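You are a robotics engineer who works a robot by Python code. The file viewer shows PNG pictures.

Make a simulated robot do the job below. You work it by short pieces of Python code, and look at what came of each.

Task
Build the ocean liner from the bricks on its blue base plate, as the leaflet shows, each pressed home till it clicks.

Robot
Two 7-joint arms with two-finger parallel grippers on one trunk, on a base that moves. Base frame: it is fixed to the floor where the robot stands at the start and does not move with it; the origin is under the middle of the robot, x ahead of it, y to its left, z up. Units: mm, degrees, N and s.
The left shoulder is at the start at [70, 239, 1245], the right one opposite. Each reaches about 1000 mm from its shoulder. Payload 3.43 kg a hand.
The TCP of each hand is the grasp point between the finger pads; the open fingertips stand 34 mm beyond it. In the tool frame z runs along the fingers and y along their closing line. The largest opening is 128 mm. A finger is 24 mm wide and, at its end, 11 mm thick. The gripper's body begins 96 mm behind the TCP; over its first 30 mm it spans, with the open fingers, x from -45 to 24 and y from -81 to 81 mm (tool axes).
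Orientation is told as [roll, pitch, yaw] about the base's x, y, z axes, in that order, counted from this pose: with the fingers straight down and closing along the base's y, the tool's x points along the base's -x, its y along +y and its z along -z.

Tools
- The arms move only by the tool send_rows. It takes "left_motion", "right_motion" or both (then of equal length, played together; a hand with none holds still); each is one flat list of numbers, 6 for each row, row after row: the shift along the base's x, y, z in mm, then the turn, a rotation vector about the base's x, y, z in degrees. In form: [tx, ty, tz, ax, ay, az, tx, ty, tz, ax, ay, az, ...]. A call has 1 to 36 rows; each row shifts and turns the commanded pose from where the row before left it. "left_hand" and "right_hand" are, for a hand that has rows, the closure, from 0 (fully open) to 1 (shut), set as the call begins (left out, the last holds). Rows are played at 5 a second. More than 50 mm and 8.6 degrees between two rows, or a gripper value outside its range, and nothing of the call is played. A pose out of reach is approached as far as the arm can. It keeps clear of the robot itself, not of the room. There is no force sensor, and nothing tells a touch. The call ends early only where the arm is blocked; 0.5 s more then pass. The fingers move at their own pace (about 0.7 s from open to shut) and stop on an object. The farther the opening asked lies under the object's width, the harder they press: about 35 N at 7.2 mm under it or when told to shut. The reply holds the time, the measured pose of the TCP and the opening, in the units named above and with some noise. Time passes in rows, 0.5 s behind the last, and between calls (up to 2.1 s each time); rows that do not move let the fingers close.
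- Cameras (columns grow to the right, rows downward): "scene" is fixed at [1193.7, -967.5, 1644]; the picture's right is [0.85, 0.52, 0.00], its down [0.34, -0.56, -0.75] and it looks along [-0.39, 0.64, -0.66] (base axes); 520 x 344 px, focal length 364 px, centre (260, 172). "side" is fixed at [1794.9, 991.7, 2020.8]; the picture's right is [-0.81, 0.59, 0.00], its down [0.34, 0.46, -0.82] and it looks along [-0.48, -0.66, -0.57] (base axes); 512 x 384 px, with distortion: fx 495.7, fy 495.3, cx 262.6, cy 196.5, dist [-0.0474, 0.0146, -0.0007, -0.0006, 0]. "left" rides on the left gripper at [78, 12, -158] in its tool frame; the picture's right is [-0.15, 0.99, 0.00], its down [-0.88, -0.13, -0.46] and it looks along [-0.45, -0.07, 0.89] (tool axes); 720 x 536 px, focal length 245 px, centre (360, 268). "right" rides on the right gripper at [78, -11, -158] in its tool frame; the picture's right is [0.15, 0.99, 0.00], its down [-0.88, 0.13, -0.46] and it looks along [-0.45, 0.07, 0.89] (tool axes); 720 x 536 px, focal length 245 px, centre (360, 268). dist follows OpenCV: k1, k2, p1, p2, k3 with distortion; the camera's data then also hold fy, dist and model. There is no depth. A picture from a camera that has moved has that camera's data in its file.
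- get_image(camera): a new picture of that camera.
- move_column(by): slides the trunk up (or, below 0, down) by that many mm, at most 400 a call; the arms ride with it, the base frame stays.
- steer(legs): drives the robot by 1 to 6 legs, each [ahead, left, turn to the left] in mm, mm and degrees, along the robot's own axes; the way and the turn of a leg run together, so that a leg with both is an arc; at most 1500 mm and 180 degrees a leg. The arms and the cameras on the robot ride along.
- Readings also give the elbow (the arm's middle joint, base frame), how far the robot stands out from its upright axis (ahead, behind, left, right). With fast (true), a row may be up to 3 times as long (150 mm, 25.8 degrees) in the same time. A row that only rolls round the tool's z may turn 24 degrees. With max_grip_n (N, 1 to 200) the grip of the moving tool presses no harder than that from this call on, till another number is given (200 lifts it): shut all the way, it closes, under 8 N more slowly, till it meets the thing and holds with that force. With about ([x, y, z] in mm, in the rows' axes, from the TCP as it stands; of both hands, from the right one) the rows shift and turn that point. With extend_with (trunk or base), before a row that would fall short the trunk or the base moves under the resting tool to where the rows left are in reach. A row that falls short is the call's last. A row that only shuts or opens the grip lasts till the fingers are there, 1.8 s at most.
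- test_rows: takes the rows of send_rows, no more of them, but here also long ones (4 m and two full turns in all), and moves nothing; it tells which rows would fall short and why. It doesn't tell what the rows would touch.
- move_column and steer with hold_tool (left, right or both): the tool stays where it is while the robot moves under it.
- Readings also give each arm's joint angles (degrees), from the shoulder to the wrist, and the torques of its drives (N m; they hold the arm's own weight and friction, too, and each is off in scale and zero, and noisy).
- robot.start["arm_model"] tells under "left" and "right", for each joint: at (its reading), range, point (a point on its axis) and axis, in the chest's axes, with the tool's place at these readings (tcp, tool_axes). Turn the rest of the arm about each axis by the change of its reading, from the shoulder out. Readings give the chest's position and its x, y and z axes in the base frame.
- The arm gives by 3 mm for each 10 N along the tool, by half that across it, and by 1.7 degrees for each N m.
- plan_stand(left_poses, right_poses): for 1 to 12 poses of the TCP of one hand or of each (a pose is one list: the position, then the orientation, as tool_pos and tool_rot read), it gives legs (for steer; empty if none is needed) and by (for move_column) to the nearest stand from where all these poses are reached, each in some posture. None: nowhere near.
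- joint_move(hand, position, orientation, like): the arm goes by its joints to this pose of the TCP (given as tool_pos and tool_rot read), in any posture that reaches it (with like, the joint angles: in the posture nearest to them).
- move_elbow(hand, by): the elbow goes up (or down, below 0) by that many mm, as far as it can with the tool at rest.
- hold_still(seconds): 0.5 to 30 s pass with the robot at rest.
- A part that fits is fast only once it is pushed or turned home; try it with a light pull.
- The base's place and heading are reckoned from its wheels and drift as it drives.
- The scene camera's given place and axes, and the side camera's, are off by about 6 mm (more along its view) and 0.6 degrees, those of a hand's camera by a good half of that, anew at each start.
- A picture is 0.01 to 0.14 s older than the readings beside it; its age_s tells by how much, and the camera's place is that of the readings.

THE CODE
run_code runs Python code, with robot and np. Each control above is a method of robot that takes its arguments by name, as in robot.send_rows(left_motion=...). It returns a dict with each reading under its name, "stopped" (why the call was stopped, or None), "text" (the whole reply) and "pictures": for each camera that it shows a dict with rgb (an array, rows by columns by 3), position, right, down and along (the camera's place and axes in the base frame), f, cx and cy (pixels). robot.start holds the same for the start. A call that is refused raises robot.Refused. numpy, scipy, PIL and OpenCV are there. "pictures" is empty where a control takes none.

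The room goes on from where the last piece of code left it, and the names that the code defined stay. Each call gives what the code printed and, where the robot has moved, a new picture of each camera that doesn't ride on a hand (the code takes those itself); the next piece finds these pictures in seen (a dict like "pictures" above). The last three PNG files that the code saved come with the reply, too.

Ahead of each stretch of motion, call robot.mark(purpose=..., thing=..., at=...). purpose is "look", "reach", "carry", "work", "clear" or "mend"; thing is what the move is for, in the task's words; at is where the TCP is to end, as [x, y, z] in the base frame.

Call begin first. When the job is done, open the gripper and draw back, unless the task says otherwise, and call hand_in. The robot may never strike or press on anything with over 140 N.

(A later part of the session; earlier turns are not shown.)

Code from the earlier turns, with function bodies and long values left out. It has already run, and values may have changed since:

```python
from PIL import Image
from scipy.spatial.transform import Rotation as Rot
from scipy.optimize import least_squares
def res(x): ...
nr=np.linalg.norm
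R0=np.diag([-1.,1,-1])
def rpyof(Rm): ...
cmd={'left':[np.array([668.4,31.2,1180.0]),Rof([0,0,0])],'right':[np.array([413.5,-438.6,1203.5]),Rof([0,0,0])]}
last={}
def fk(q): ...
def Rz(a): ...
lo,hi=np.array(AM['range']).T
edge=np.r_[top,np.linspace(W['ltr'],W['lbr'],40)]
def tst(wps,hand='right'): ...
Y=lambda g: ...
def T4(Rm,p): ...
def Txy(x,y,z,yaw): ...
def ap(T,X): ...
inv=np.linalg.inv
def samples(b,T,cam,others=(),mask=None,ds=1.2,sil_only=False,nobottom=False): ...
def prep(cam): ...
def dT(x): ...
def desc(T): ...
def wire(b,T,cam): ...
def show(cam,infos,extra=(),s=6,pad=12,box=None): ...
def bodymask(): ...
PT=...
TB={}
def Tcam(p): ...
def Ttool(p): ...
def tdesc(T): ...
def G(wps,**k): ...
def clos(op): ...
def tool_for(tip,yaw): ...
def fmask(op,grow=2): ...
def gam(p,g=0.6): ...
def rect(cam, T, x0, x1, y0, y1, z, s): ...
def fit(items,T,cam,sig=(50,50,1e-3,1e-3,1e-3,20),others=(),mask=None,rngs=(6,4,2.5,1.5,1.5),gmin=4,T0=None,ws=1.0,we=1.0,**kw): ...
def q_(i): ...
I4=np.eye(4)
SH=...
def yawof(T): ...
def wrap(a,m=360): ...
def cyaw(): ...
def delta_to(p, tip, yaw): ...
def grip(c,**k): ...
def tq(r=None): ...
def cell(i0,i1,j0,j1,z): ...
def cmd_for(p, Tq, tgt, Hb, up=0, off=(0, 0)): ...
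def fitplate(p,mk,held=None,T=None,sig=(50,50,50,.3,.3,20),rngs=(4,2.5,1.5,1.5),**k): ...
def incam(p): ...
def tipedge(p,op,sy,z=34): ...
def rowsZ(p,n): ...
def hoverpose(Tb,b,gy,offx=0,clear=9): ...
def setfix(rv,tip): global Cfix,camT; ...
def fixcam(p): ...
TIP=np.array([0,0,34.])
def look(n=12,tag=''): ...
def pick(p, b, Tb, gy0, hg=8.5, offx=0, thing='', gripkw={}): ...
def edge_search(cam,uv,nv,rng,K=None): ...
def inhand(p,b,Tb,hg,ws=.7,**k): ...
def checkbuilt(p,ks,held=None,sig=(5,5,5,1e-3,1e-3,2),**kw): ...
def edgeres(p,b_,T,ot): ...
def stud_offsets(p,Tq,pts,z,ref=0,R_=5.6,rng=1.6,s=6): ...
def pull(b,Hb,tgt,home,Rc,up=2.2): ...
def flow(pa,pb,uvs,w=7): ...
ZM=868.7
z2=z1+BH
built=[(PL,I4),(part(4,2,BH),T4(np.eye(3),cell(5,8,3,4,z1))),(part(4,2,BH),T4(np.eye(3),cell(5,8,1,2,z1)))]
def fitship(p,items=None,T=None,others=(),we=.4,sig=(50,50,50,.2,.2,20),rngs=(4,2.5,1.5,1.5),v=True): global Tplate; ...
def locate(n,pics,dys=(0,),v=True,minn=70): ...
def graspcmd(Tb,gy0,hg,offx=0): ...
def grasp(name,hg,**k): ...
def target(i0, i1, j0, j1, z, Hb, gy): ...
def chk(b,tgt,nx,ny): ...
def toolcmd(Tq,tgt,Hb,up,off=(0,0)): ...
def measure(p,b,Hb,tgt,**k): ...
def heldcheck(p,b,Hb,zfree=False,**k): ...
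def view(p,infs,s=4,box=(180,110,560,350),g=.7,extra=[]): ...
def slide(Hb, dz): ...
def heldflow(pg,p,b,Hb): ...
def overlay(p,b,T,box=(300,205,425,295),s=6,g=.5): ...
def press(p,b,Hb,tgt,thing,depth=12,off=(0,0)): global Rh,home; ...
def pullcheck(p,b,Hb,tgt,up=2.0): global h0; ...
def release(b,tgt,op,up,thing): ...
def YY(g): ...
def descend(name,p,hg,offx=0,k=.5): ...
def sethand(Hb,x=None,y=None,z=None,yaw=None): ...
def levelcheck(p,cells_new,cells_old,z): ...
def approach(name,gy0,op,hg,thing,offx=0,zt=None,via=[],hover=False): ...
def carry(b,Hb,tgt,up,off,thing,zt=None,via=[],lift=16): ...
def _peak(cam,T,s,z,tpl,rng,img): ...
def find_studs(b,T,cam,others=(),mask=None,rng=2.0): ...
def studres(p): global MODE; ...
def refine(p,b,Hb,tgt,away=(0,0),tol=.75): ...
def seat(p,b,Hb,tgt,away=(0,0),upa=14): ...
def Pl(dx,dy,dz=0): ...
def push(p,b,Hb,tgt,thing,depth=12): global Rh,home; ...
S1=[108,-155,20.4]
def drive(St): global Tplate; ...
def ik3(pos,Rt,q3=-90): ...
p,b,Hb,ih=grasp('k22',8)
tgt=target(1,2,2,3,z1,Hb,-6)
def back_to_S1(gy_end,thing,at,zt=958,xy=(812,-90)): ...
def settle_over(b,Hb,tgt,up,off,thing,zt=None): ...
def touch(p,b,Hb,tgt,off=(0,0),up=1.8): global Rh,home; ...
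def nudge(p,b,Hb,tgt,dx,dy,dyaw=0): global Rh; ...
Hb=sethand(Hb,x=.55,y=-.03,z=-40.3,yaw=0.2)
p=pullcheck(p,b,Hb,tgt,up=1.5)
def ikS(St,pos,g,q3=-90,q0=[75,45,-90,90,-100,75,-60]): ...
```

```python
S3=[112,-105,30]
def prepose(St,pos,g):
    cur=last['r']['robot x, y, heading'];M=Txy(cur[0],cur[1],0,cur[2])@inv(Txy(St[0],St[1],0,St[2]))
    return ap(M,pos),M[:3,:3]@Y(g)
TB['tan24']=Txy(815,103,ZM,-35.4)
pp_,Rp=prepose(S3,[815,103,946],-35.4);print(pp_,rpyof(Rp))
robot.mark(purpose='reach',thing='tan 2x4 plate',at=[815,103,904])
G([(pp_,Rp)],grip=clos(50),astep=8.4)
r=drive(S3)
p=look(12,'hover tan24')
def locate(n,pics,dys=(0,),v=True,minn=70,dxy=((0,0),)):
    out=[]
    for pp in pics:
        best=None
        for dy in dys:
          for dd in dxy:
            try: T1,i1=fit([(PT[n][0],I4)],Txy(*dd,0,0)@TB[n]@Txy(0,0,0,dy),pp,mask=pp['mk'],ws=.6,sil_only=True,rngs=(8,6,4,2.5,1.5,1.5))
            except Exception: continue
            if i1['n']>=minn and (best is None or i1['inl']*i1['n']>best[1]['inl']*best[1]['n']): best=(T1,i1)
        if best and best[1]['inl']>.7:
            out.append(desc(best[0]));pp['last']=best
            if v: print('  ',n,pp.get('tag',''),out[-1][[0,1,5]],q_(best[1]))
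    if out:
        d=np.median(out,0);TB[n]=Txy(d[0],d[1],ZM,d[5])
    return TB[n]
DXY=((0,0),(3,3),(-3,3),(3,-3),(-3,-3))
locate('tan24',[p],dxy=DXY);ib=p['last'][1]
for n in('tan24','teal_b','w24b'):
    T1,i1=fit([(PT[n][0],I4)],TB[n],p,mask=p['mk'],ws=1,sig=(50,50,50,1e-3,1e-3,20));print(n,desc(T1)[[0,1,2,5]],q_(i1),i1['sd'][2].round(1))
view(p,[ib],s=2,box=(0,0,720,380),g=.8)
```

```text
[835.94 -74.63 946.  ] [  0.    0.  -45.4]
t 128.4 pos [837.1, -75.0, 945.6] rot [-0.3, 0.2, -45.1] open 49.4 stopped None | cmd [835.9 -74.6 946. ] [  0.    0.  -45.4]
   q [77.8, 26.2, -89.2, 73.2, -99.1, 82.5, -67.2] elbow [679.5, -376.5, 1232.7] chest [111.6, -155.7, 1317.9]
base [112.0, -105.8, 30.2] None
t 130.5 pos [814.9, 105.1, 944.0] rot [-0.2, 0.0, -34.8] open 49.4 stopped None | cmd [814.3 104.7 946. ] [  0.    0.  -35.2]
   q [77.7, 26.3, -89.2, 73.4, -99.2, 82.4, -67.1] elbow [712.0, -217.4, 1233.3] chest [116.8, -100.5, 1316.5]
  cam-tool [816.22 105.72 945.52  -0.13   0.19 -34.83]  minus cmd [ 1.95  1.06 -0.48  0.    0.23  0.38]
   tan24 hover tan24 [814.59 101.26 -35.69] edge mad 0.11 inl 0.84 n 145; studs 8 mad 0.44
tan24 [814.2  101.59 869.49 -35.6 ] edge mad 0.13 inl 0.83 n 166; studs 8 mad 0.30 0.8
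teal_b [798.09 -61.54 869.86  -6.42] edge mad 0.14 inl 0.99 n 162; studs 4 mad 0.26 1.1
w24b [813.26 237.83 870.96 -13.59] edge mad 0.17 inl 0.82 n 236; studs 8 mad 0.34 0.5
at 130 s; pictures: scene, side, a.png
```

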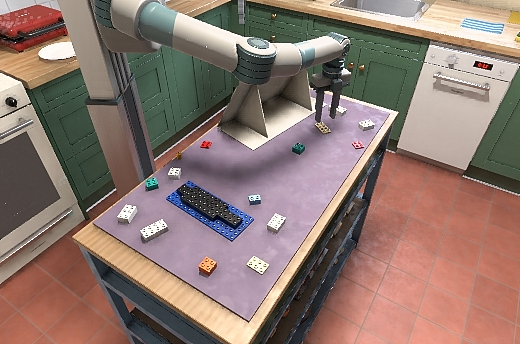

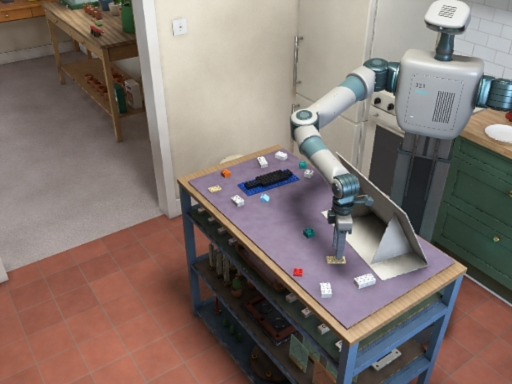

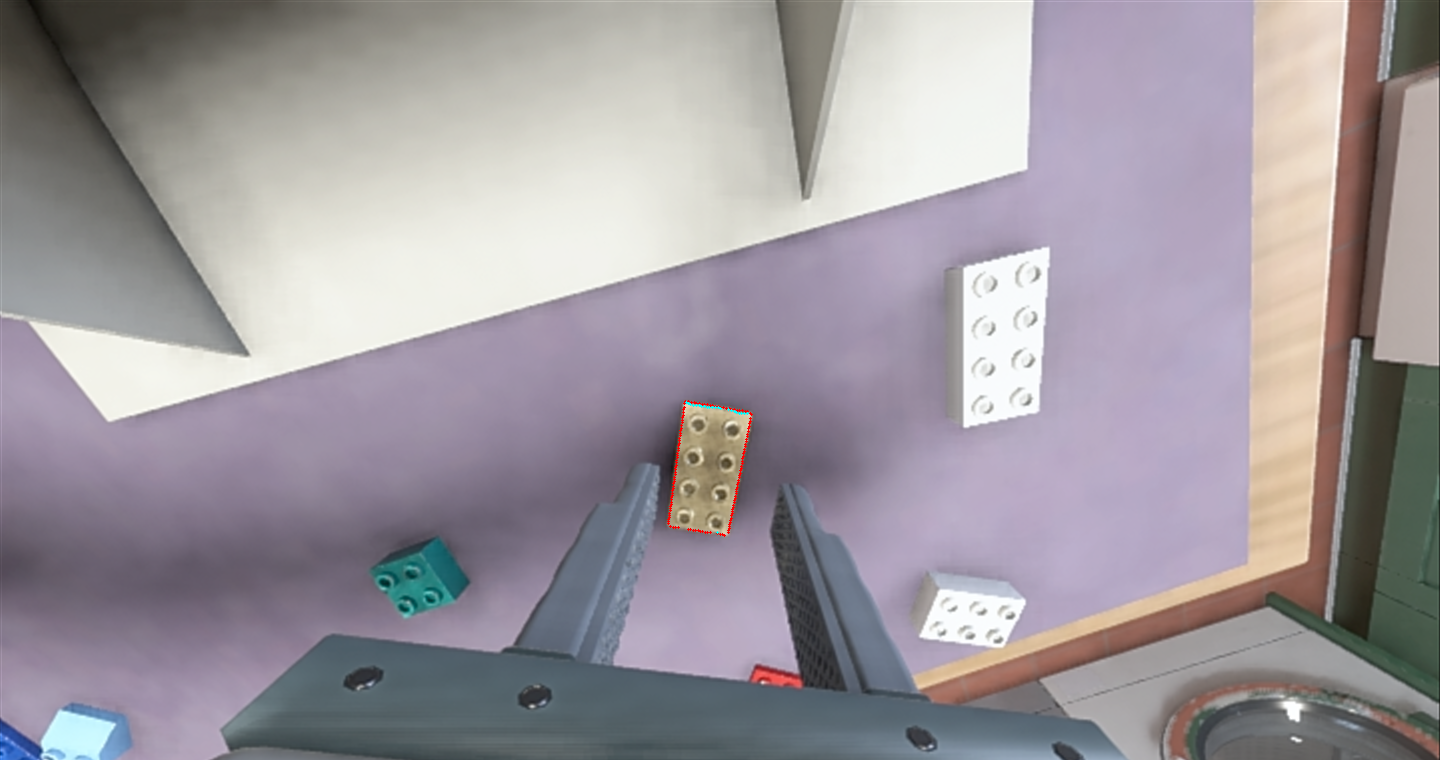

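```python
def tipheight(p,names):
    zs=[];ws=[]
    for n in names:
        try: T1,i1=fit([(PT[n][0],I4)],TB[n],p,mask=p['mk'],ws=1,sig=(50,50,50,1e-3,1e-3,20),rngs=(5,3,2,1.5))
        except Exception: continue
        print('   ',n,'tips above mat %.1f +- %.1f'%(p['T'][2,3]-34-T1[2,3],i1['sd'][2]),q_(i1))
    print('    by readings %.1f, %.1f'%(p['T'][2,3]-34-ZM,p['r']['right_tool_pos'][2]-34-ZM))
def down_to(name,p,dz,offx=0):
    Tb=TB[name];gy=yawof(p['T'])+wrap(desc(Tb)[5]-yawof(p['T']),90)
    pc,Rc,d,dy=delta_to(p,ap(Tb,[offx,0,0]),gy);pc[2]=cmd['right'][0][2]-dz;mid=pc.copy();mid[2]=pc[2]+max(12,dz*.55)
    robot.mark(purpose='reach',thing=THING,at=[float(v) for v in pc])
    G([(mid,Rc,20),(pc+[0,0,4],Rc,12),(pc,Rc)]+rowsZ(pc,1));return look(16,'down '+name)
THING='tan 2x4 plate'
p=down_to('tan24',p,40.0);tipheight(p,['tan24','teal_b','w24b'])
Image.fromarray(overlay(p,PT['tan24'][0],TB['tan24'],box=(300,190,420,300),g=.8)).save('a.png')
```

```text
t 132.1 pos [814.7, 99.6, 905.5] rot [-0.4, 0.0, -35.8] open 49.4 stopped None | cmd [812.8 100.2 906. ] [  0.    0.  -36.1]
   q [74.8, 25.9, -90.1, 71.8, -100.9, 79.5, -67.1] elbow [705.9, -217.0, 1213.3] chest [116.6, -100.6, 1316.5]
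  cam-tool [814.27  98.99 905.59  -0.34   0.26 -35.71]  minus cmd [ 1.49 -1.2  -0.41 -0.12  0.41  0.35]
    tan24 tips above mat 2.8 +- 0.5 edge mad 0.07 inl 0.99 n 141; studs 9 mad 0.25
    teal_b tips above mat 6.4 +- 3.3 edge mad 0.07 inl 1.00 n 99; studs 0 mad 0.00
    w24b tips above mat 1.8 +- 0.3 edge mad 0.14 inl 0.88 n 213; studs 8 mad 0.14
    by readings 2.9, 2.8
at 132 s; pictures: scene, side, a.png
```

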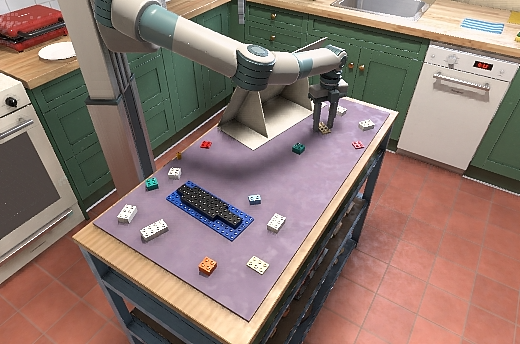

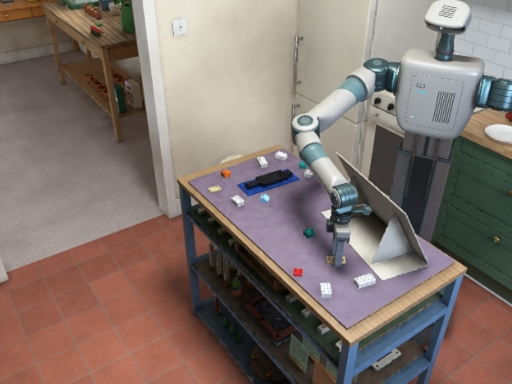

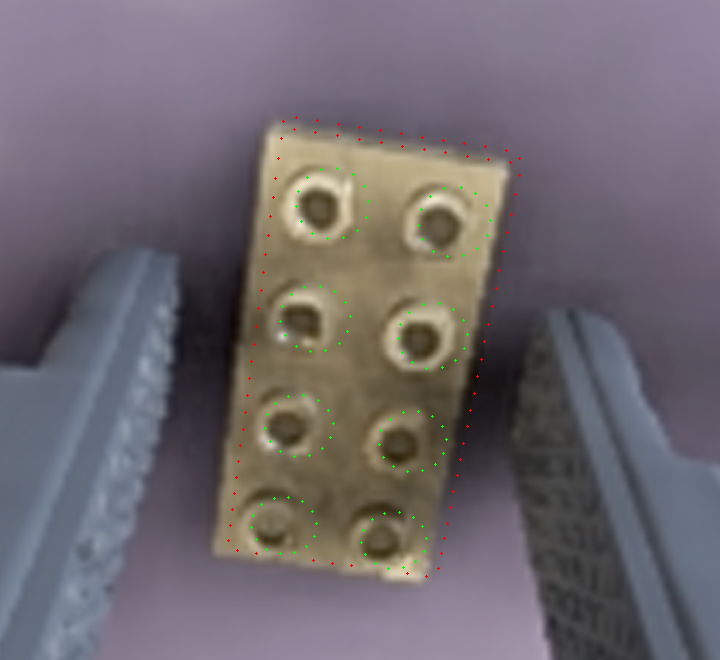

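```python
c=cmd['right'][0]-[0,0,1.1];G([(c,None)]+rowsZ(c,2))
locate('tan24',[p])
p,b,Hb,ih=grasp('tan24',1.4);pg=p
tipheight(p,['tan24','w24b'])
Image.fromarray(overlay(p,b,p['T']@Hb,box=(300,190,420,300),g=.8)).save('a.png')
```

```text
t 132.8 pos [814.5, 100.6, 904.0] rot [-0.4, 0.0, -35.8] open 49.4 stopped None | cmd [812.8 100.2 904.9] [  0.    0.  -36.1]
   q [74.8, 25.9, -90.1, 71.7, -100.9, 79.4, -67.2] elbow [705.9, -217.0, 1213.3] chest [116.7, -100.7, 1316.5]
   tan24 down tan24 [814.32  99.28 -35.7 ] edge mad 0.05 inl 0.99 n 118; studs 9 mad 0.28
t 134.1 pos [814.2, 100.1, 903.8] rot [-0.4, 0.0, -35.7] open 30.7 stopped None | cmd [812.8 100.2 904.9] [  0.    0.  -36.1]
   q [74.8, 25.9, -90.2, 71.7, -101.0, 79.5, -67.1] elbow [705.9, -217.0, 1213.3] chest [116.7, -100.6, 1316.5]
  cam-tool [814.64  97.37 905.04  -0.41   0.14 -35.68]  minus cmd [ 1.87 -2.83  0.14 -0.25  0.35  0.39]
  in hand [ -0.43  -0.01 -35.4   -0.    -0.     0.53] edge mad 0.09 inl 0.93 n 54; studs 6 mad 0.18
  z free [ -0.24   0.03 -35.79]
    tan24 tips above mat 2.0 +- 0.6 edge mad 0.10 inl 0.99 n 76; studs 6 mad 0.19
    w24b tips above mat 2.4 +- 0.6 edge mad 0.61 inl 0.41 n 124; studs 0 mad 0.00
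    by readings 2.3, 1.1
at 134 s; pictures: scene, side, a.png
```

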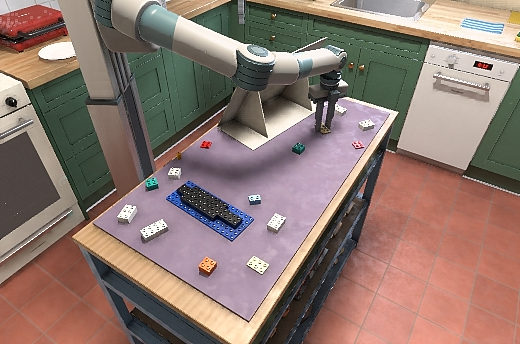

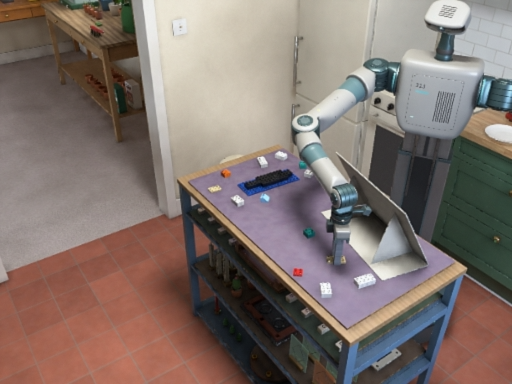

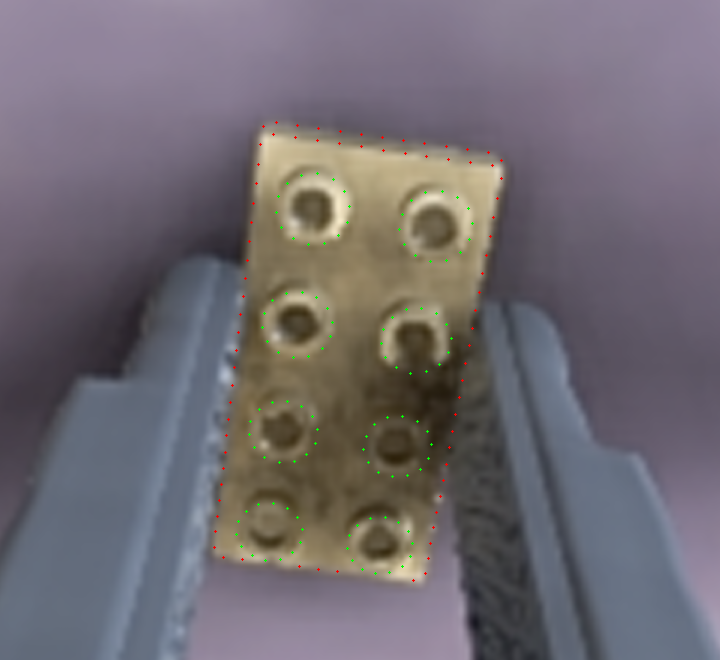

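```python
Hb=sethand(Hb,x=-.3,y=0,z=-35.7,yaw=.25)
tgt=target(11,14,2,3,z2,Hb,-6);chk(b,tgt,4,2)
Tplate=Txy(701.5,-441.5,ZM+.5,-5.5)
p=carry(b,Hb,tgt,SH+10,(0,0),'tan 2x4 plate',zt=952,via=[([820,-60,950],Y(-26))])
Tq,iq=fitship(p,others=[(b,p['T']@Hb)],rngs=(8,6,4,2))
Tq,iq=measure(p,b,Hb,tgt);H2,ih=heldcheck(p,b,Hb);_=heldcheck(p,b,Hb,True)
view(p,[iq,ih],s=3.2,box=(250,0,480,320),extra=[iq['SU']])
```

```text
t 139.1 pos [782.1, -449.6, 943.9] rot [0.0, 0.1, -5.4] open 30.7 stopped None | cmd [ 781.9 -448.   943.8] [ 0.   0.  -5.8]
   q [66.4, 91.5, -88.9, 102.5, -94.4, 68.0, -132.4] elbow [528.0, -634.6, 1309.6] chest [114.9, -102.6, 1316.0]
  cam-tool [ 783.71 -450.35  943.35   -0.04    0.33   -5.42]  minus cmd [ 1.78 -2.35 -0.45 -0.01  0.33  0.33]
  ship [ 701.84 -440.54  869.25   -0.15    0.13   -5.41] edge mad 0.32 inl 0.83 n 519; studs 48 mad 0.28
  ship [ 701.83 -440.54  869.22   -0.16    0.13   -5.4 ] edge mad 0.32 inl 0.85 n 518; studs 48 mad 0.28
  PART-TARGET (plate axes) [ 1.85 -2.19 13.71  0.11  0.2   0.23]  z if seated 17.31  tq [8.85, 9.39, 10.1, -0.16, 0.06, -0.06, -0.03]
  held now [ -0.16  -0.01 -35.7   -0.     0.     0.58] edge mad 0.07 inl 1.00 n 55; studs 8 mad 0.17
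  held now [  2.37   0.37 -39.7    0.     0.     0.63] edge mad 0.20 inl 0.79 n 71; studs 6 mad 1.05
at 139 s; pictures: scene, side, a.png
```

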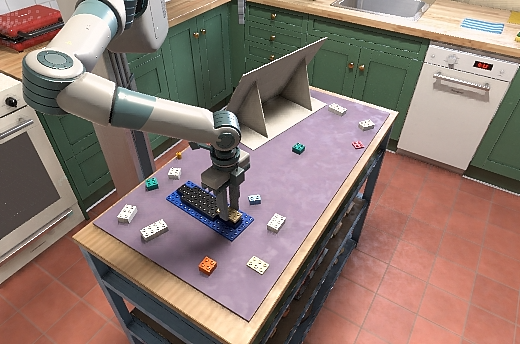

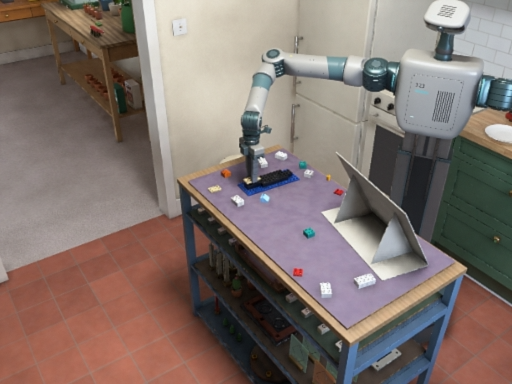

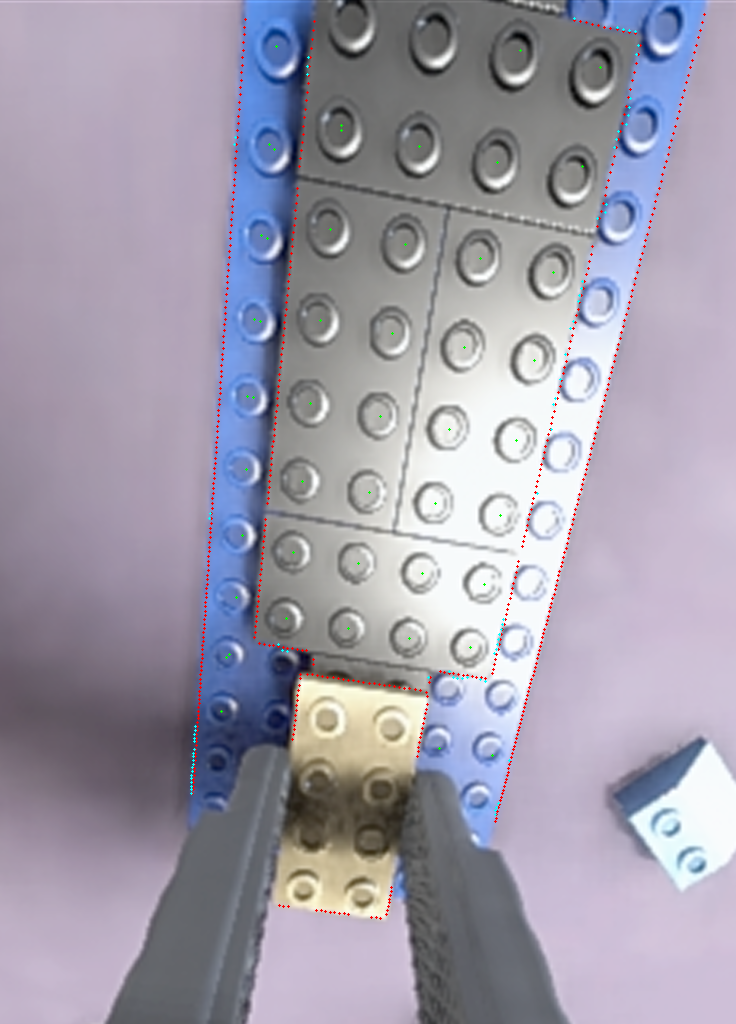

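```python
def heldcheck(p,b,Hb,zfree=False,**k):
    ot=[(b_,p['Tq']@T_) for b_,T_ in built[1:]] if 'Tq' in p else []
    kw=dict(nobottom=True) if b['h']<10 else dict(sil_only=True);kw.update(k)
    Th,ih=fit([(b,I4)],p['T']@Hb,p,mask=p['mk'],ws=1,rngs=(2,1.5,1.5),sig=(5,5,2 if zfree else 1e-3,1e-3,1e-3,1),others=ot,**kw)
    print('  held now',desc(T4(R0,[0,0,0])@inv(p['T'])@Th),q_(ih));return inv(p['T'])@Th,ih
H2,ih=heldcheck(p,b,Hb);_=heldcheck(p,b,Hb,True)
Hb=sethand(Hb,x=-.2,yaw=.5);measure(p,b,Hb,tgt)
p=seat(p,b,Hb,tgt)
if nr(p['err'][:2])>1.5: p=refine(p,b,Hb,tgt,tol=1.5)
p=touch(p,b,Hb,tgt);_=heldcheck(p,b,Hb,True)
Image.fromarray(overlay(p,b,p['T']@Hb,box=(300,170,420,300),g=.8)).save('a.png')
```

```text
held now [ -0.16   0.02 -35.7   -0.    -0.     0.57] edge mad 0.07 inl 0.99 n 73; studs 8 mad 0.18
  held now [ -0.21   0.01 -35.56  -0.     0.     0.57] edge mad 0.07 inl 0.99 n 73; studs 8 mad 0.16
  ship [ 701.83 -440.54  869.22   -0.16    0.13   -5.4 ] edge mad 0.32 inl 0.85 n 518; studs 48 mad 0.28
  PART-TARGET (plate axes) [ 1.95 -2.19 13.71  0.12  0.2   0.48]  z if seated 17.54  tq [8.85, 9.39, 10.1, -0.16, 0.06, -0.06, -0.03]
t 140.2 pos [781.5, -446.5, 936.2] rot [0.0, 0.2, -5.8] open 30.7 stopped None | cmd [ 780.2 -445.7  936.1] [ 0.   0.  -6.2]
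   q [65.8, 91.0, -89.3, 102.7, -94.9, 67.1, -131.1] elbow [531.4, -632.5, 1304.8] chest [114.9, -102.6, 1316.0]
  cam-tool [ 781.39 -446.26  936.23    0.1     0.29   -5.93]  minus cmd [ 1.21 -0.61  0.13  0.13  0.28  0.3 ]
  ship [ 701.39 -440.26  868.83   -0.12    0.08   -5.41] edge mad 0.27 inl 0.81 n 498; studs 45 mad 0.24
  PART-TARGET (plate axes) [-0.22  1.56  6.91  0.22  0.21 -0.02]  z if seated 6.92  tq [8.59, 10.41, 9.97, 0.35, 0.03, -0.06, 0.01]
t 141.0 pos [782.0, -447.2, 934.6] rot [0.0, 0.1, -5.8] open 30.7 stopped None | cmd [ 780.2 -447.2  934.5] [ 0.   0.  -6.2]
   q [65.6, 90.9, -89.3, 102.4, -95.0, 66.8, -131.3] elbow [531.2, -635.6, 1307.6] chest [114.6, -102.4, 1316.0]
  cam-tool [ 781.62 -447.2   934.24   -0.02    0.27   -5.87]  minus cmd [ 1.38  0.04 -0.25  0.01  0.27  0.34]
  ship [ 701.23 -440.15  868.65   -0.16    0.1    -5.33] edge mad 0.30 inl 0.84 n 493; studs 44 mad 0.20
  PART-TARGET (plate axes) [ 0.28  0.36  5.13  0.14  0.17 -0.04]  z if seated 5.90  tq [8.46, 9.76, 9.66, -0.38, -0.05, 0.06, 0.01]
t 142.3 pos [781.5, -446.6, 933.1] rot [0.0, 0.1, -5.9] open 30.7 stopped None | cmd [ 779.9 -447.6  931.2] [ 0.   0.  -6.2]
   q [65.4, 91.0, -89.4, 102.3, -94.9, 66.5, -131.4] elbow [532.8, -633.3, 1307.3] chest [115.6, -102.5, 1316.0]
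  cam-tool [ 781.74 -447.05  933.95    0.04    0.26   -5.86]  minus cmd [1.82 0.54 2.79 0.07 0.26 0.31]
  ship [ 701.81 -439.36  869.47   -0.13    0.05   -5.26] edge mad 0.29 inl 0.83 n 494; studs 45 mad 0.20
  PART-TARGET (plate axes) [-0.09 -0.36  3.96  0.17  0.21 -0.1 ]  z if seated 3.62  tq [6.79, 8.62, 8.12, -0.92, -0.01, -0.03, 0.01]
  held now [ -0.22  -0.02 -35.51  -0.     0.     0.56] edge mad 0.07 inl 1.00 n 73; studs 8 mad 0.16
at 142 s; pictures: scene, side, a.png
```

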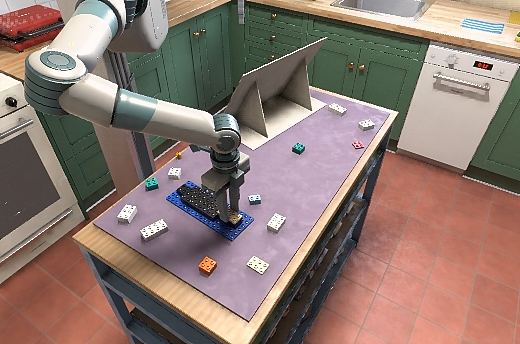

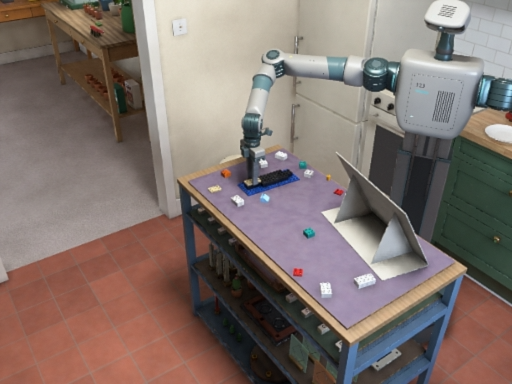

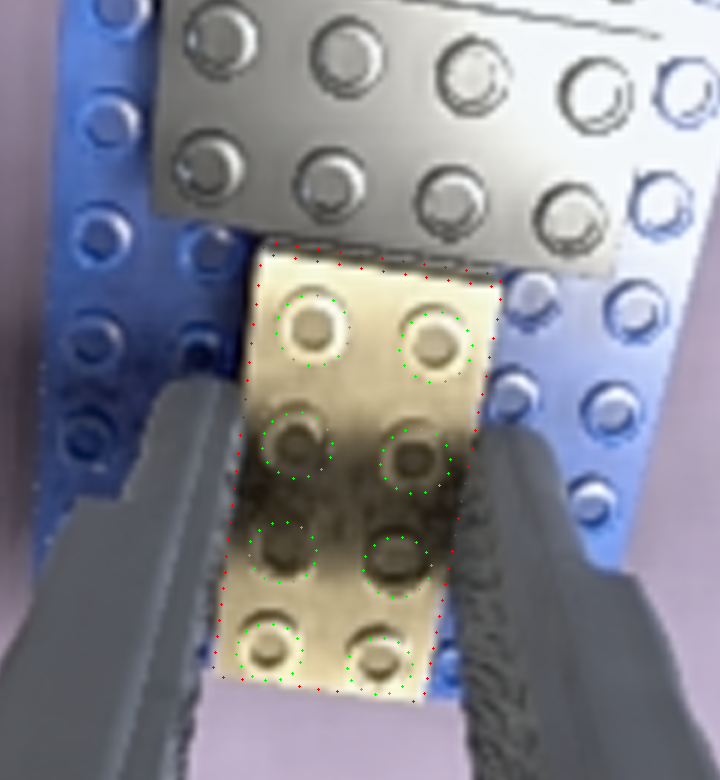

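```python
p=push(p,b,Hb,tgt,'tan 2x4 plate',depth=12);H2,ih=heldcheck(p,b,Hb,True)
Image.fromarray(overlay(p,b,p['T']@Hb,box=(300,170,420,300),g=.8,s=5)).save('a.png')
```

```text
t 143.6 pos [780.1, -446.7, 928.8] rot [-0.3, -0.1, -6.0] open 30.7 stopped None | cmd [ 779.9 -447.6  917.4] [ 0.   0.  -6.2]
   q [64.8, 90.4, -89.5, 101.6, -95.3, 65.8, -131.4] elbow [534.0, -630.7, 1307.6] chest [111.6, -100.3, 1316.5]
  cam-tool [ 782.47 -448.26  930.54   -0.23   -0.07   -5.93]  minus cmd [ 2.55 -0.67 13.19 -0.23 -0.04  0.24]
  ship [ 702.74 -440.73  869.9    -0.19   -0.01   -5.36] edge mad 0.29 inl 0.86 n 485; studs 44 mad 0.21
  PART-TARGET (plate axes) [-0.07 -0.28  0.02 -0.04 -0.05 -0.07]  z if seated -0.21  tq [0.24, 4.43, 0.71, 0.11, 0.27, -0.84, 0.03]
  held now [ -0.16   0.01 -35.51  -0.     0.     0.53] edge mad 0.08 inl 0.99 n 72; studs 8 mad 0.17
at 144 s; pictures: scene, side, a.png
```

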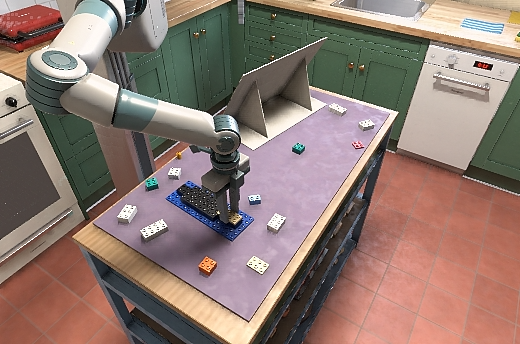

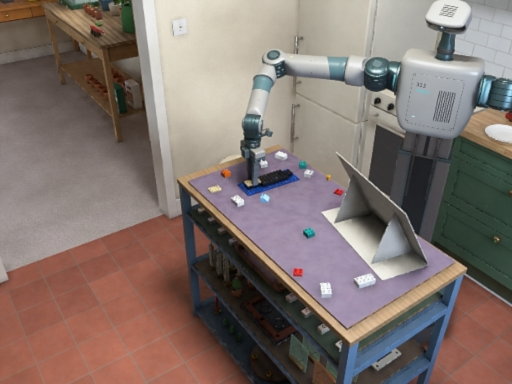

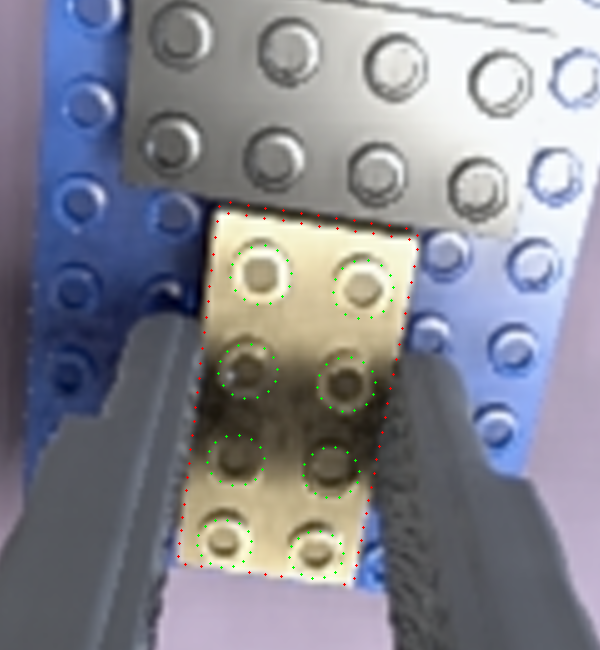

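```python
p=pullcheck(p,b,Hb,tgt,up=1.5)
assert p['err'][2]<.7
release(b,tgt,50,24,'tan 2x4 plate')
pp_,Rp=prepose(S1,[918,-527,944],-183.5);print(pp_,rpyof(Rp))
p0=cmd['right'][0];w=[((p0+pp_)/2,Y(-90)),(pp_,Rp)]
r=G(w,test=True,astep=8.5)
assert 'every row' in r['text']
robot.mark(purpose='reach',thing='tan 2x3 plate',at=[918,-527,904])
G(w,astep=8.5);r=drive(S1)
p=look(12,'hover tan23');locate('tan23',[p],dxy=DXY);ib=p['last'][1]
Tq,iq=fitship(p,rngs=(8,6,4,2.5,1.5));print('tips above the plate frame',ap(inv(Tq)@p['T'],TIP)[2]);tipheight(p,['tan23','orange'])
view(p,[ib,iq],s=2,box=(0,0,720,380),g=.8)
```

```text
t 145.0 pos [781.5, -448.6, 929.7] rot [-0.3, -0.1, -6.0] open 30.7 stopped None | cmd [ 779.9 -447.6  929.4] [ 0.   0.  -6.2]
   q [64.7, 90.8, -89.1, 102.3, -95.5, 66.0, -131.0] elbow [534.0, -630.7, 1304.8] chest [116.4, -102.6, 1315.7]
  cam-tool [ 781.79 -447.51  929.71   -0.15   -0.03   -5.76]  minus cmd [ 1.87  0.08  0.33 -0.15 -0.01  0.41]
  ship [ 702.03 -440.1   869.05   -0.15   -0.03   -5.21] edge mad 0.28 inl 0.87 n 485; studs 44 mad 0.20
  PART-TARGET (plate axes) [-0.07 -0.29  0.02  0.01 -0.   -0.05]  z if seated -0.22  tq [7.57, 9.38, 9.2, 0.18, 0.49, -0.07, -0.08]
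t 146.6 pos [780.8, -448.2, 952.9] rot [0.0, 0.1, -5.9] open 49.6 stopped None | cmd [ 779.9 -447.6  953.4] [ 0.   0.  -6.2]
   q [65.8, 92.1, -87.0, 103.5, -94.3, 69.2, -131.6] elbow [525.8, -635.9, 1313.7] chest [116.6, -102.8, 1315.6]
[ 973.5 -334.5  944. ] [   0.     0.  -173.7]
20 every row is in reach
t 151.1 pos [975.9, -334.9, 943.0] rot [-0.1, -0.2, -173.1] open 49.6 stopped None | cmd [ 973.5 -334.5  944. ] [   0.     0.  -173.7]
   q [74.6, 61.0, -87.6, 60.5, -90.9, 76.7, 22.7] elbow [674.1, -471.0, 1259.9] chest [115.8, -101.9, 1320.2]
base [108.2, -155.0, 20.6] None
t 152.7 pos [920.7, -529.5, 941.6] rot [0.1, 0.3, 176.7] open 49.6 stopped None | cmd [ 919.5 -524.2  944. ] [  0.    0.  176.7]
   q [74.5, 61.3, -87.6, 61.1, -91.2, 76.3, 23.6] elbow [597.8, -610.0, 1258.8] chest [115.4, -154.6, 1320.2]
  cam-tool [ 920.26 -529.41  940.96   -0.07    0.31  176.82]  minus cmd [ 0.76 -5.24 -3.04  0.05 -0.31  0.12]
   tan23 hover tan23 [ 920.71 -529.34   -3.78] edge mad 0.09 inl 0.84 n 120; studs 8 mad 0.09
  ship [ 698.38 -442.11  869.27   -0.      0.     -5.56] edge mad 0.06 inl 0.96 n 26; studs 0 mad 0.00
tips above the plate frame 37.69801359687301
    tan23 tips above mat 38.2 +- 0.9 edge mad 0.07 inl 0.91 n 144; studs 8 mad 0.08
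    orange tips above mat 38.5 +- 39.4 edge mad 0.01 inl 1.00 n 2; studs 0 mad 0.00
    by readings 38.3, 38.9
at 153 s; pictures: scene, side, a.png
```

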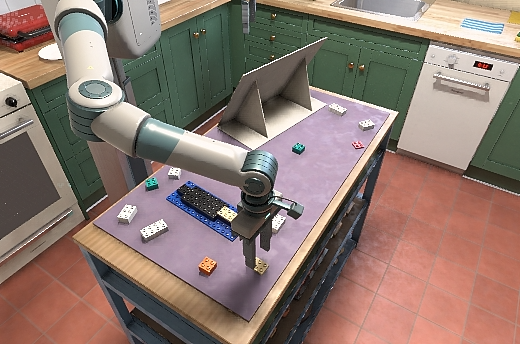

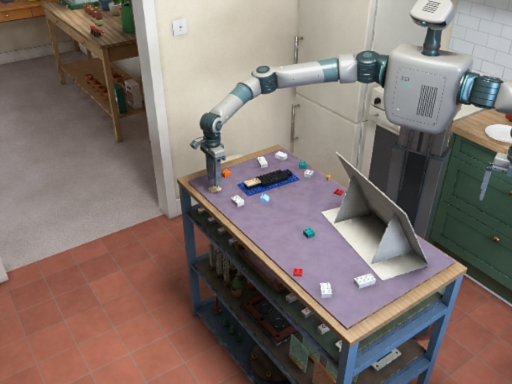

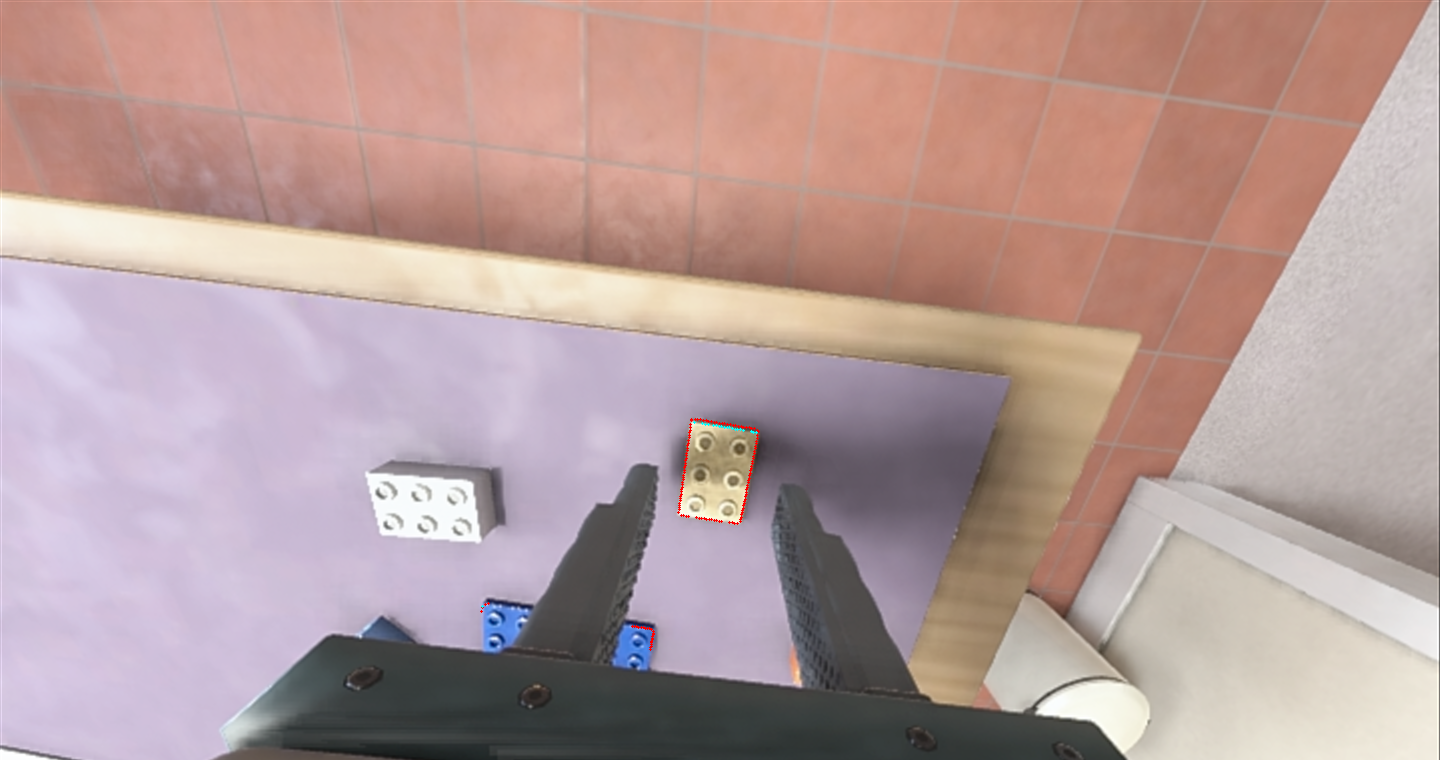

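```python
THING='tan 2x3 plate';locate('w23b',[p],(0,-5,5),dxy=DXY)
p=down_to('tan23',p,36.6,offx=-3.5);tipheight(p,['tan23','w23b']);locate('tan23',[p])
print(desc(T4(R0,[0,0,0])@inv(p['T'])@TB['tan23']))
```

```text
w23b hover tan23 [ 895.29 -393.72  -89.3 ] edge mad 0.14 inl 0.98 n 120; studs 6 mad 0.16
t 154.7 pos [916.9, -527.6, 905.1] rot [0.1, 0.1, 176.4] open 49.6 stopped None | cmd [ 916.3 -523.9  907.4] [  0.    0.  176.1]
   q [71.0, 60.1, -87.7, 59.2, -91.0, 72.8, 23.3] elbow [597.1, -603.0, 1239.2] chest [114.0, -152.1, 1319.3]
  cam-tool [ 917.27 -526.88  906.09   -0.04    0.23  176.45]  minus cmd [ 1.   -2.97 -1.31  0.02 -0.23  0.34]
    tan23 tips above mat 2.1 +- 0.6 edge mad 0.07 inl 0.99 n 140; studs 7 mad 0.33
    w23b tips above mat 2.8 +- 0.5 edge mad 0.15 inl 0.98 n 187; studs 6 mad 0.24
    by readings 3.4, 2.4
[ -3.44   2.27 -37.4   -0.04   0.23 179.77]
at 155 s; pictures: scene, side
```

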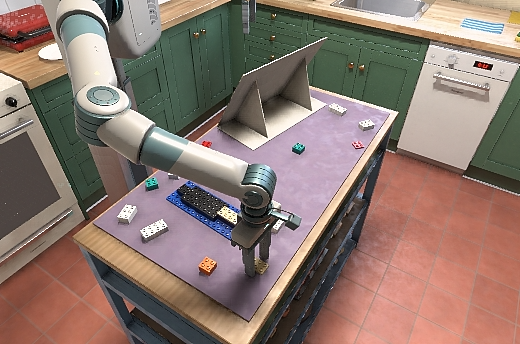

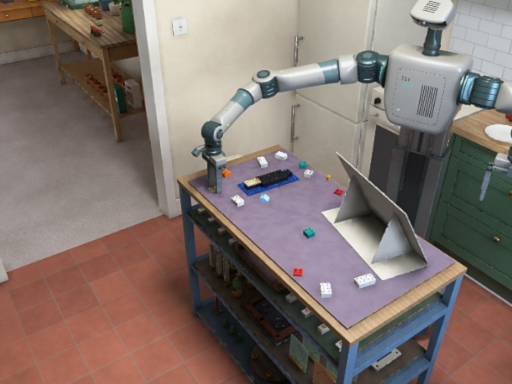

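```python
c=cmd['right'][0]+[0,-1.8,-.9];G([(c,None)]+rowsZ(c,2))
def grasp(name,hg,**k):
    b=PT[name][0];r=grip(1.0,**k);p=look(16,'grip '+name);Tt=p['T'];M=inv(Tt)@TB[name];yr=desc(T4(R0,[0,0,0])@M)[5]
    Hb=T4(R0@Rz(round(yr/90)*90),[M[0,3],0,34+hg]);kw=dict(nobottom=True) if b['h']<10 else dict(sil_only=True)
    Th,ih=fit([(b,I4)],Tt@Hb,p,mask=p['mk'],ws=1,rngs=(3,2,1.5,1.5),sig=(5,1,1e-3,1e-3,1e-3,1),**kw);Hb=inv(Tt)@Th
    print('  in hand',desc(T4(R0,[0,0,0])@Hb),q_(ih));H2,_=heldcheck(p,b,Hb,True)
    return p,b,Hb,ih,H2
p,b,Hb,ih,H2=grasp('tan23',1.6);pg=p
assert ih['inl']>.8
tgt=target(1,3,2,3,z2,Hb,-186);chk(b,tgt,3,2)
Tplate=Txy(700.5,-441.5,ZM+.5,-5.3);OFF=np.array([.8,-2.5,-1.])
p=carry(b,Hb,tgt,SH+10,(0,0),'tan 2x3 plate',zt=957)
Tq,iq=fitship(p,others=[(b,p['T']@Hb)],rngs=(8,6,4,2))
Tq,iq=measure(p,b,Hb,tgt);H2,ih=heldcheck(p,b,Hb);_=heldcheck(p,b,Hb,True)
view(p,[iq,ih],s=3.2,box=(250,0,480,320),extra=[iq['SU']])
```

```text
t 155.5 pos [917.3, -529.3, 905.5] rot [0.1, 0.1, 176.4] open 49.6 stopped None | cmd [ 916.3 -525.7  906.5] [  0.    0.  176.1]
   q [70.9, 60.2, -87.6, 58.9, -90.9, 72.6, 23.0] elbow [597.2, -603.2, 1245.4] chest [113.9, -152.1, 1319.3]
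t 156.5 pos [917.7, -529.5, 905.2] rot [0.1, 0.0, 176.4] open 30.6 stopped None | cmd [ 916.3 -525.7  906.5] [  0.    0.  176.1]
   q [70.9, 60.0, -87.6, 58.5, -90.7, 72.8, 22.7] elbow [598.7, -600.5, 1241.7] chest [113.9, -152.1, 1319.3]
  cam-tool [ 916.68 -530.17  904.93    0.01    0.12  176.37]  minus cmd [ 0.41 -4.47 -1.57 -0.01 -0.12  0.26]
  in hand [ -3.37  -0.31 -35.6   -0.     0.   179.89] edge mad 0.09 inl 0.98 n 57; studs 4 mad 0.20
  held now [ -3.61  -0.35 -34.94  -0.     0.   179.86] edge mad 0.07 inl 0.98 n 57; studs 4 mad 0.17
t 160.2 pos [609.5, -433.8, 942.9] rot [0.0, 0.3, 174.9] open 30.6 stopped None | cmd [ 608.7 -430.9  945. ] [  0.    0.  174.8]
   q [63.9, 84.3, -89.1, 131.7, -109.6, 73.2, 76.1] elbow [470.3, -725.3, 1285.8] chest [112.9, -152.5, 1319.5]
  cam-tool [ 608.88 -433.61  943.52   -0.      0.43  174.96]  minus cmd [ 0.18 -2.74 -1.48 -0.04 -0.43  0.15]
  ship [ 703.16 -440.06  869.24   -0.34    0.01   -5.33] edge mad 0.36 inl 0.69 n 560; studs 67 mad 0.31
  ship [ 703.16 -440.06  869.24   -0.34    0.01   -5.33] edge mad 0.33 inl 0.74 n 540; studs 67 mad 0.32
  PART-TARGET (plate axes) [-2.85 -2.23 13.79  0.34 -0.44  0.18]  z if seated 21.63  tq [10.06, 8.02, 8.72, 1.79, 0.08, -0.07, -0.08]
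  held now [ -3.37  -0.26 -35.6   -0.     0.   179.95] edge mad 0.12 inl 0.98 n 57; studs 4 mad 0.37
  held now [ -3.47  -0.26 -35.35  -0.     0.   179.96] edge mad 0.10 inl 0.98 n 57; studs 4 mad 0.37
at 160 s; pictures: scene, side, a.png
```

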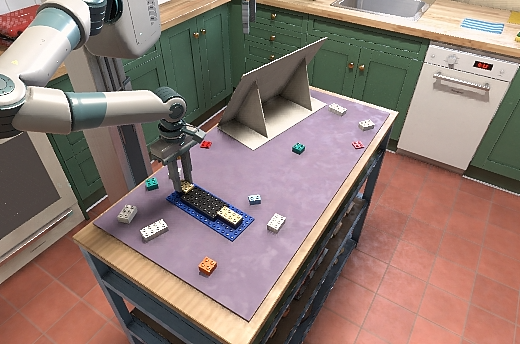

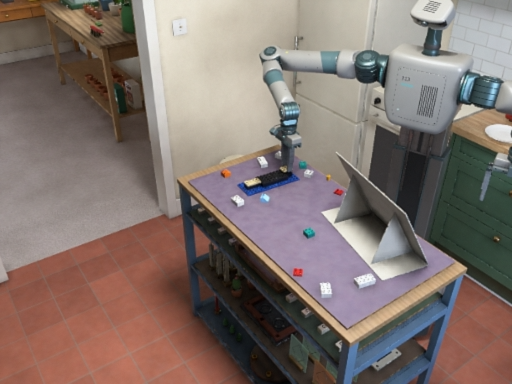

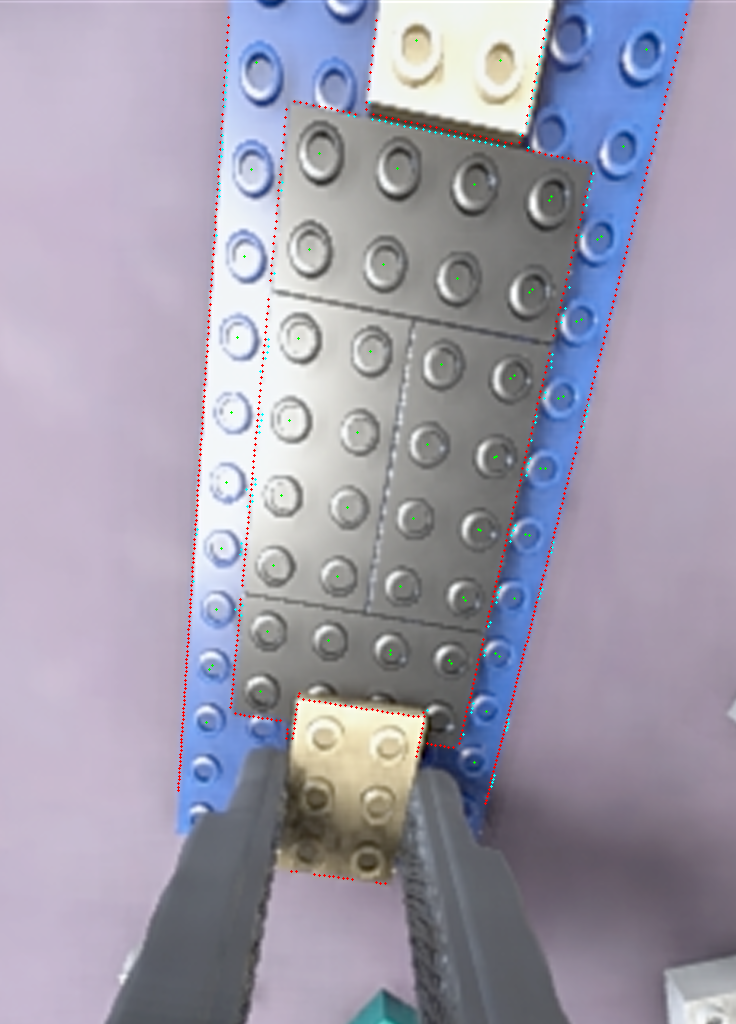

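```python
Hb=sethand(Hb,x=-3.47,y=-.15,z=-35.35,yaw=180.0);measure(p,b,Hb,tgt)
p=seat(p,b,Hb,tgt)
if nr(p['err'][:2])>1.7: p=refine(p,b,Hb,tgt,tol=1.7)
p=touch(p,b,Hb,tgt,(0,-.2));_=heldcheck(p,b,Hb,True)
Image.fromarray(overlay(p,b,p['T']@Hb,box=(300,170,420,300),g=.8,s=5)).save('a.png')
```

```text
ship [ 703.16 -440.06  869.24   -0.34    0.01   -5.33] edge mad 0.33 inl 0.74 n 540; studs 67 mad 0.32
  PART-TARGET (plate axes) [-2.75 -2.39 14.04  0.34 -0.44  0.29]  z if seated 21.69  tq [10.06, 8.02, 8.72, 1.79, 0.08, -0.07, -0.08]
t 161.0 pos [612.2, -431.5, 935.4] rot [0.0, 0.2, 174.9] open 30.6 stopped None | cmd [ 611.7 -428.8  936.9] [  0.    0.  174.5]
   q [63.2, 83.5, -89.4, 130.8, -110.3, 72.5, 76.1] elbow [478.2, -725.4, 1283.1] chest [113.1, -152.5, 1319.5]
  cam-tool [ 611.67 -431.47  935.68    0.01    0.39  174.99]  minus cmd [ 0.01 -2.69 -1.27 -0.04 -0.39  0.47]
  ship [ 702.87 -439.46  869.68   -0.31   -0.01   -5.34] edge mad 0.39 inl 0.68 n 523; studs 53 mad 0.26
  PART-TARGET (plate axes) [ 0.16 -0.54  5.79  0.3  -0.38  0.33]  z if seated 5.56  tq [9.84, 8.61, 9.0, 1.64, 0.03, -0.1, 0.0]
t 162.3 pos [611.8, -432.4, 932.1] rot [0.1, 0.2, 174.5] open 30.6 stopped None | cmd [ 611.5 -428.4  933. ] [  0.    0.  174.2]
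   q [62.9, 83.3, -89.4, 130.4, -110.3, 72.3, 76.4] elbow [476.5, -721.2, 1283.7] chest [111.2, -151.8, 1319.3]
  cam-tool [ 612.16 -432.16  933.11    0.01    0.29  174.63]  minus cmd [ 0.64 -3.72  0.15 -0.04 -0.29  0.44]
  ship [ 703.44 -440.49  869.22   -0.35   -0.03   -5.44] edge mad 0.35 inl 0.71 n 520; studs 52 mad 0.30
  PART-TARGET (plate axes) [ 0.01 -0.39  3.71  0.33 -0.25  0.06]  z if seated 3.80  tq [9.84, 7.9, 8.1, 0.91, -0.2, -0.11, -0.03]
  held now [ -3.41  -0.28 -35.56  -0.    -0.   179.91] edge mad 0.14 inl 0.91 n 57; studs 4 mad 0.36
at 162 s; pictures: scene, side, a.png
```

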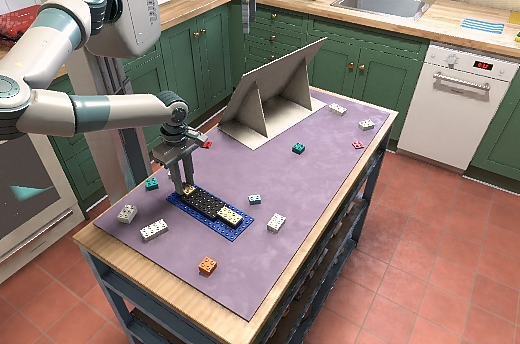

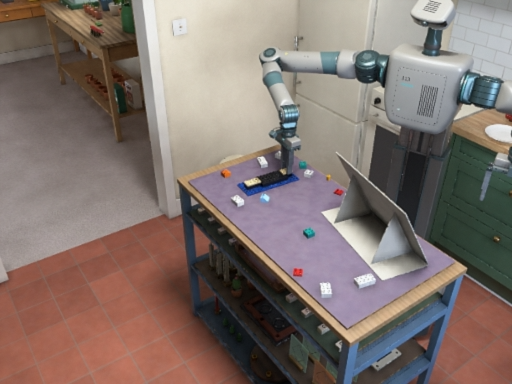

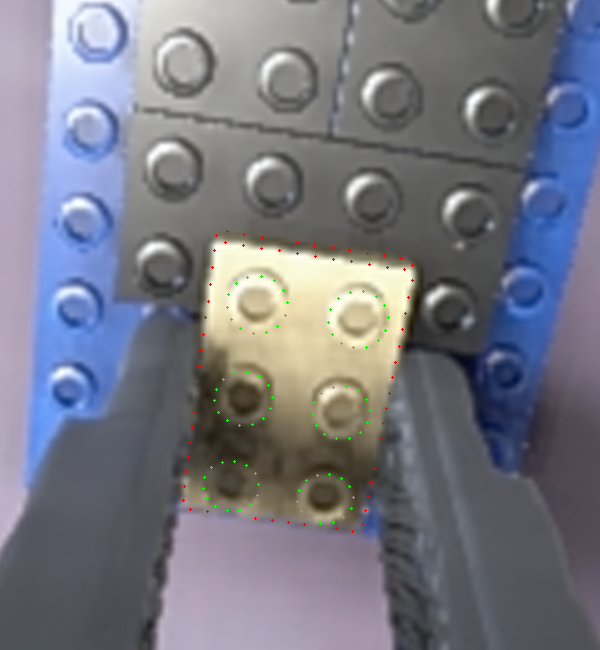

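```python
p=push(p,b,Hb,tgt,'tan 2x3 plate',depth=11.5);H2,ih=heldcheck(p,b,Hb,True)
Image.fromarray(overlay(p,b,p['T']@Hb,box=(300,170,420,300),g=.8,s=5)).save('a.png')
```

```text
t 163.6 pos [611.2, -430.8, 930.2] rot [0.2, 0.4, 174.3] open 30.6 stopped None | cmd [ 611.5 -428.4  919.7] [  0.    0.  174.2]
   q [65.4, 82.7, -93.2, 129.7, -111.1, 71.4, 76.9] elbow [481.9, -717.4, 1287.6] chest [108.9, -152.5, 1321.7]
  cam-tool [ 612.61 -431.19  929.26    0.3     0.52  174.39]  minus cmd [ 1.09 -2.75  9.6  -0.35 -0.49  0.2 ]
  ship [ 703.89 -439.93  869.04   -0.35    0.04   -5.58] edge mad 0.39 inl 0.69 n 545; studs 48 mad 0.26
  PART-TARGET (plate axes) [ 0.07 -0.37 -0.06  0.05 -0.56 -0.03]  z if seated -0.11  tq [3.64, 4.41, 2.68, -1.43, -0.3, -1.3, 0.03]
  held now [  -3.42   -0.27  -35.35   -0.     -0.   -179.86] edge mad 0.12 inl 1.00 n 56; studs 5 mad 0.34
at 164 s; pictures: scene, side, a.png
```

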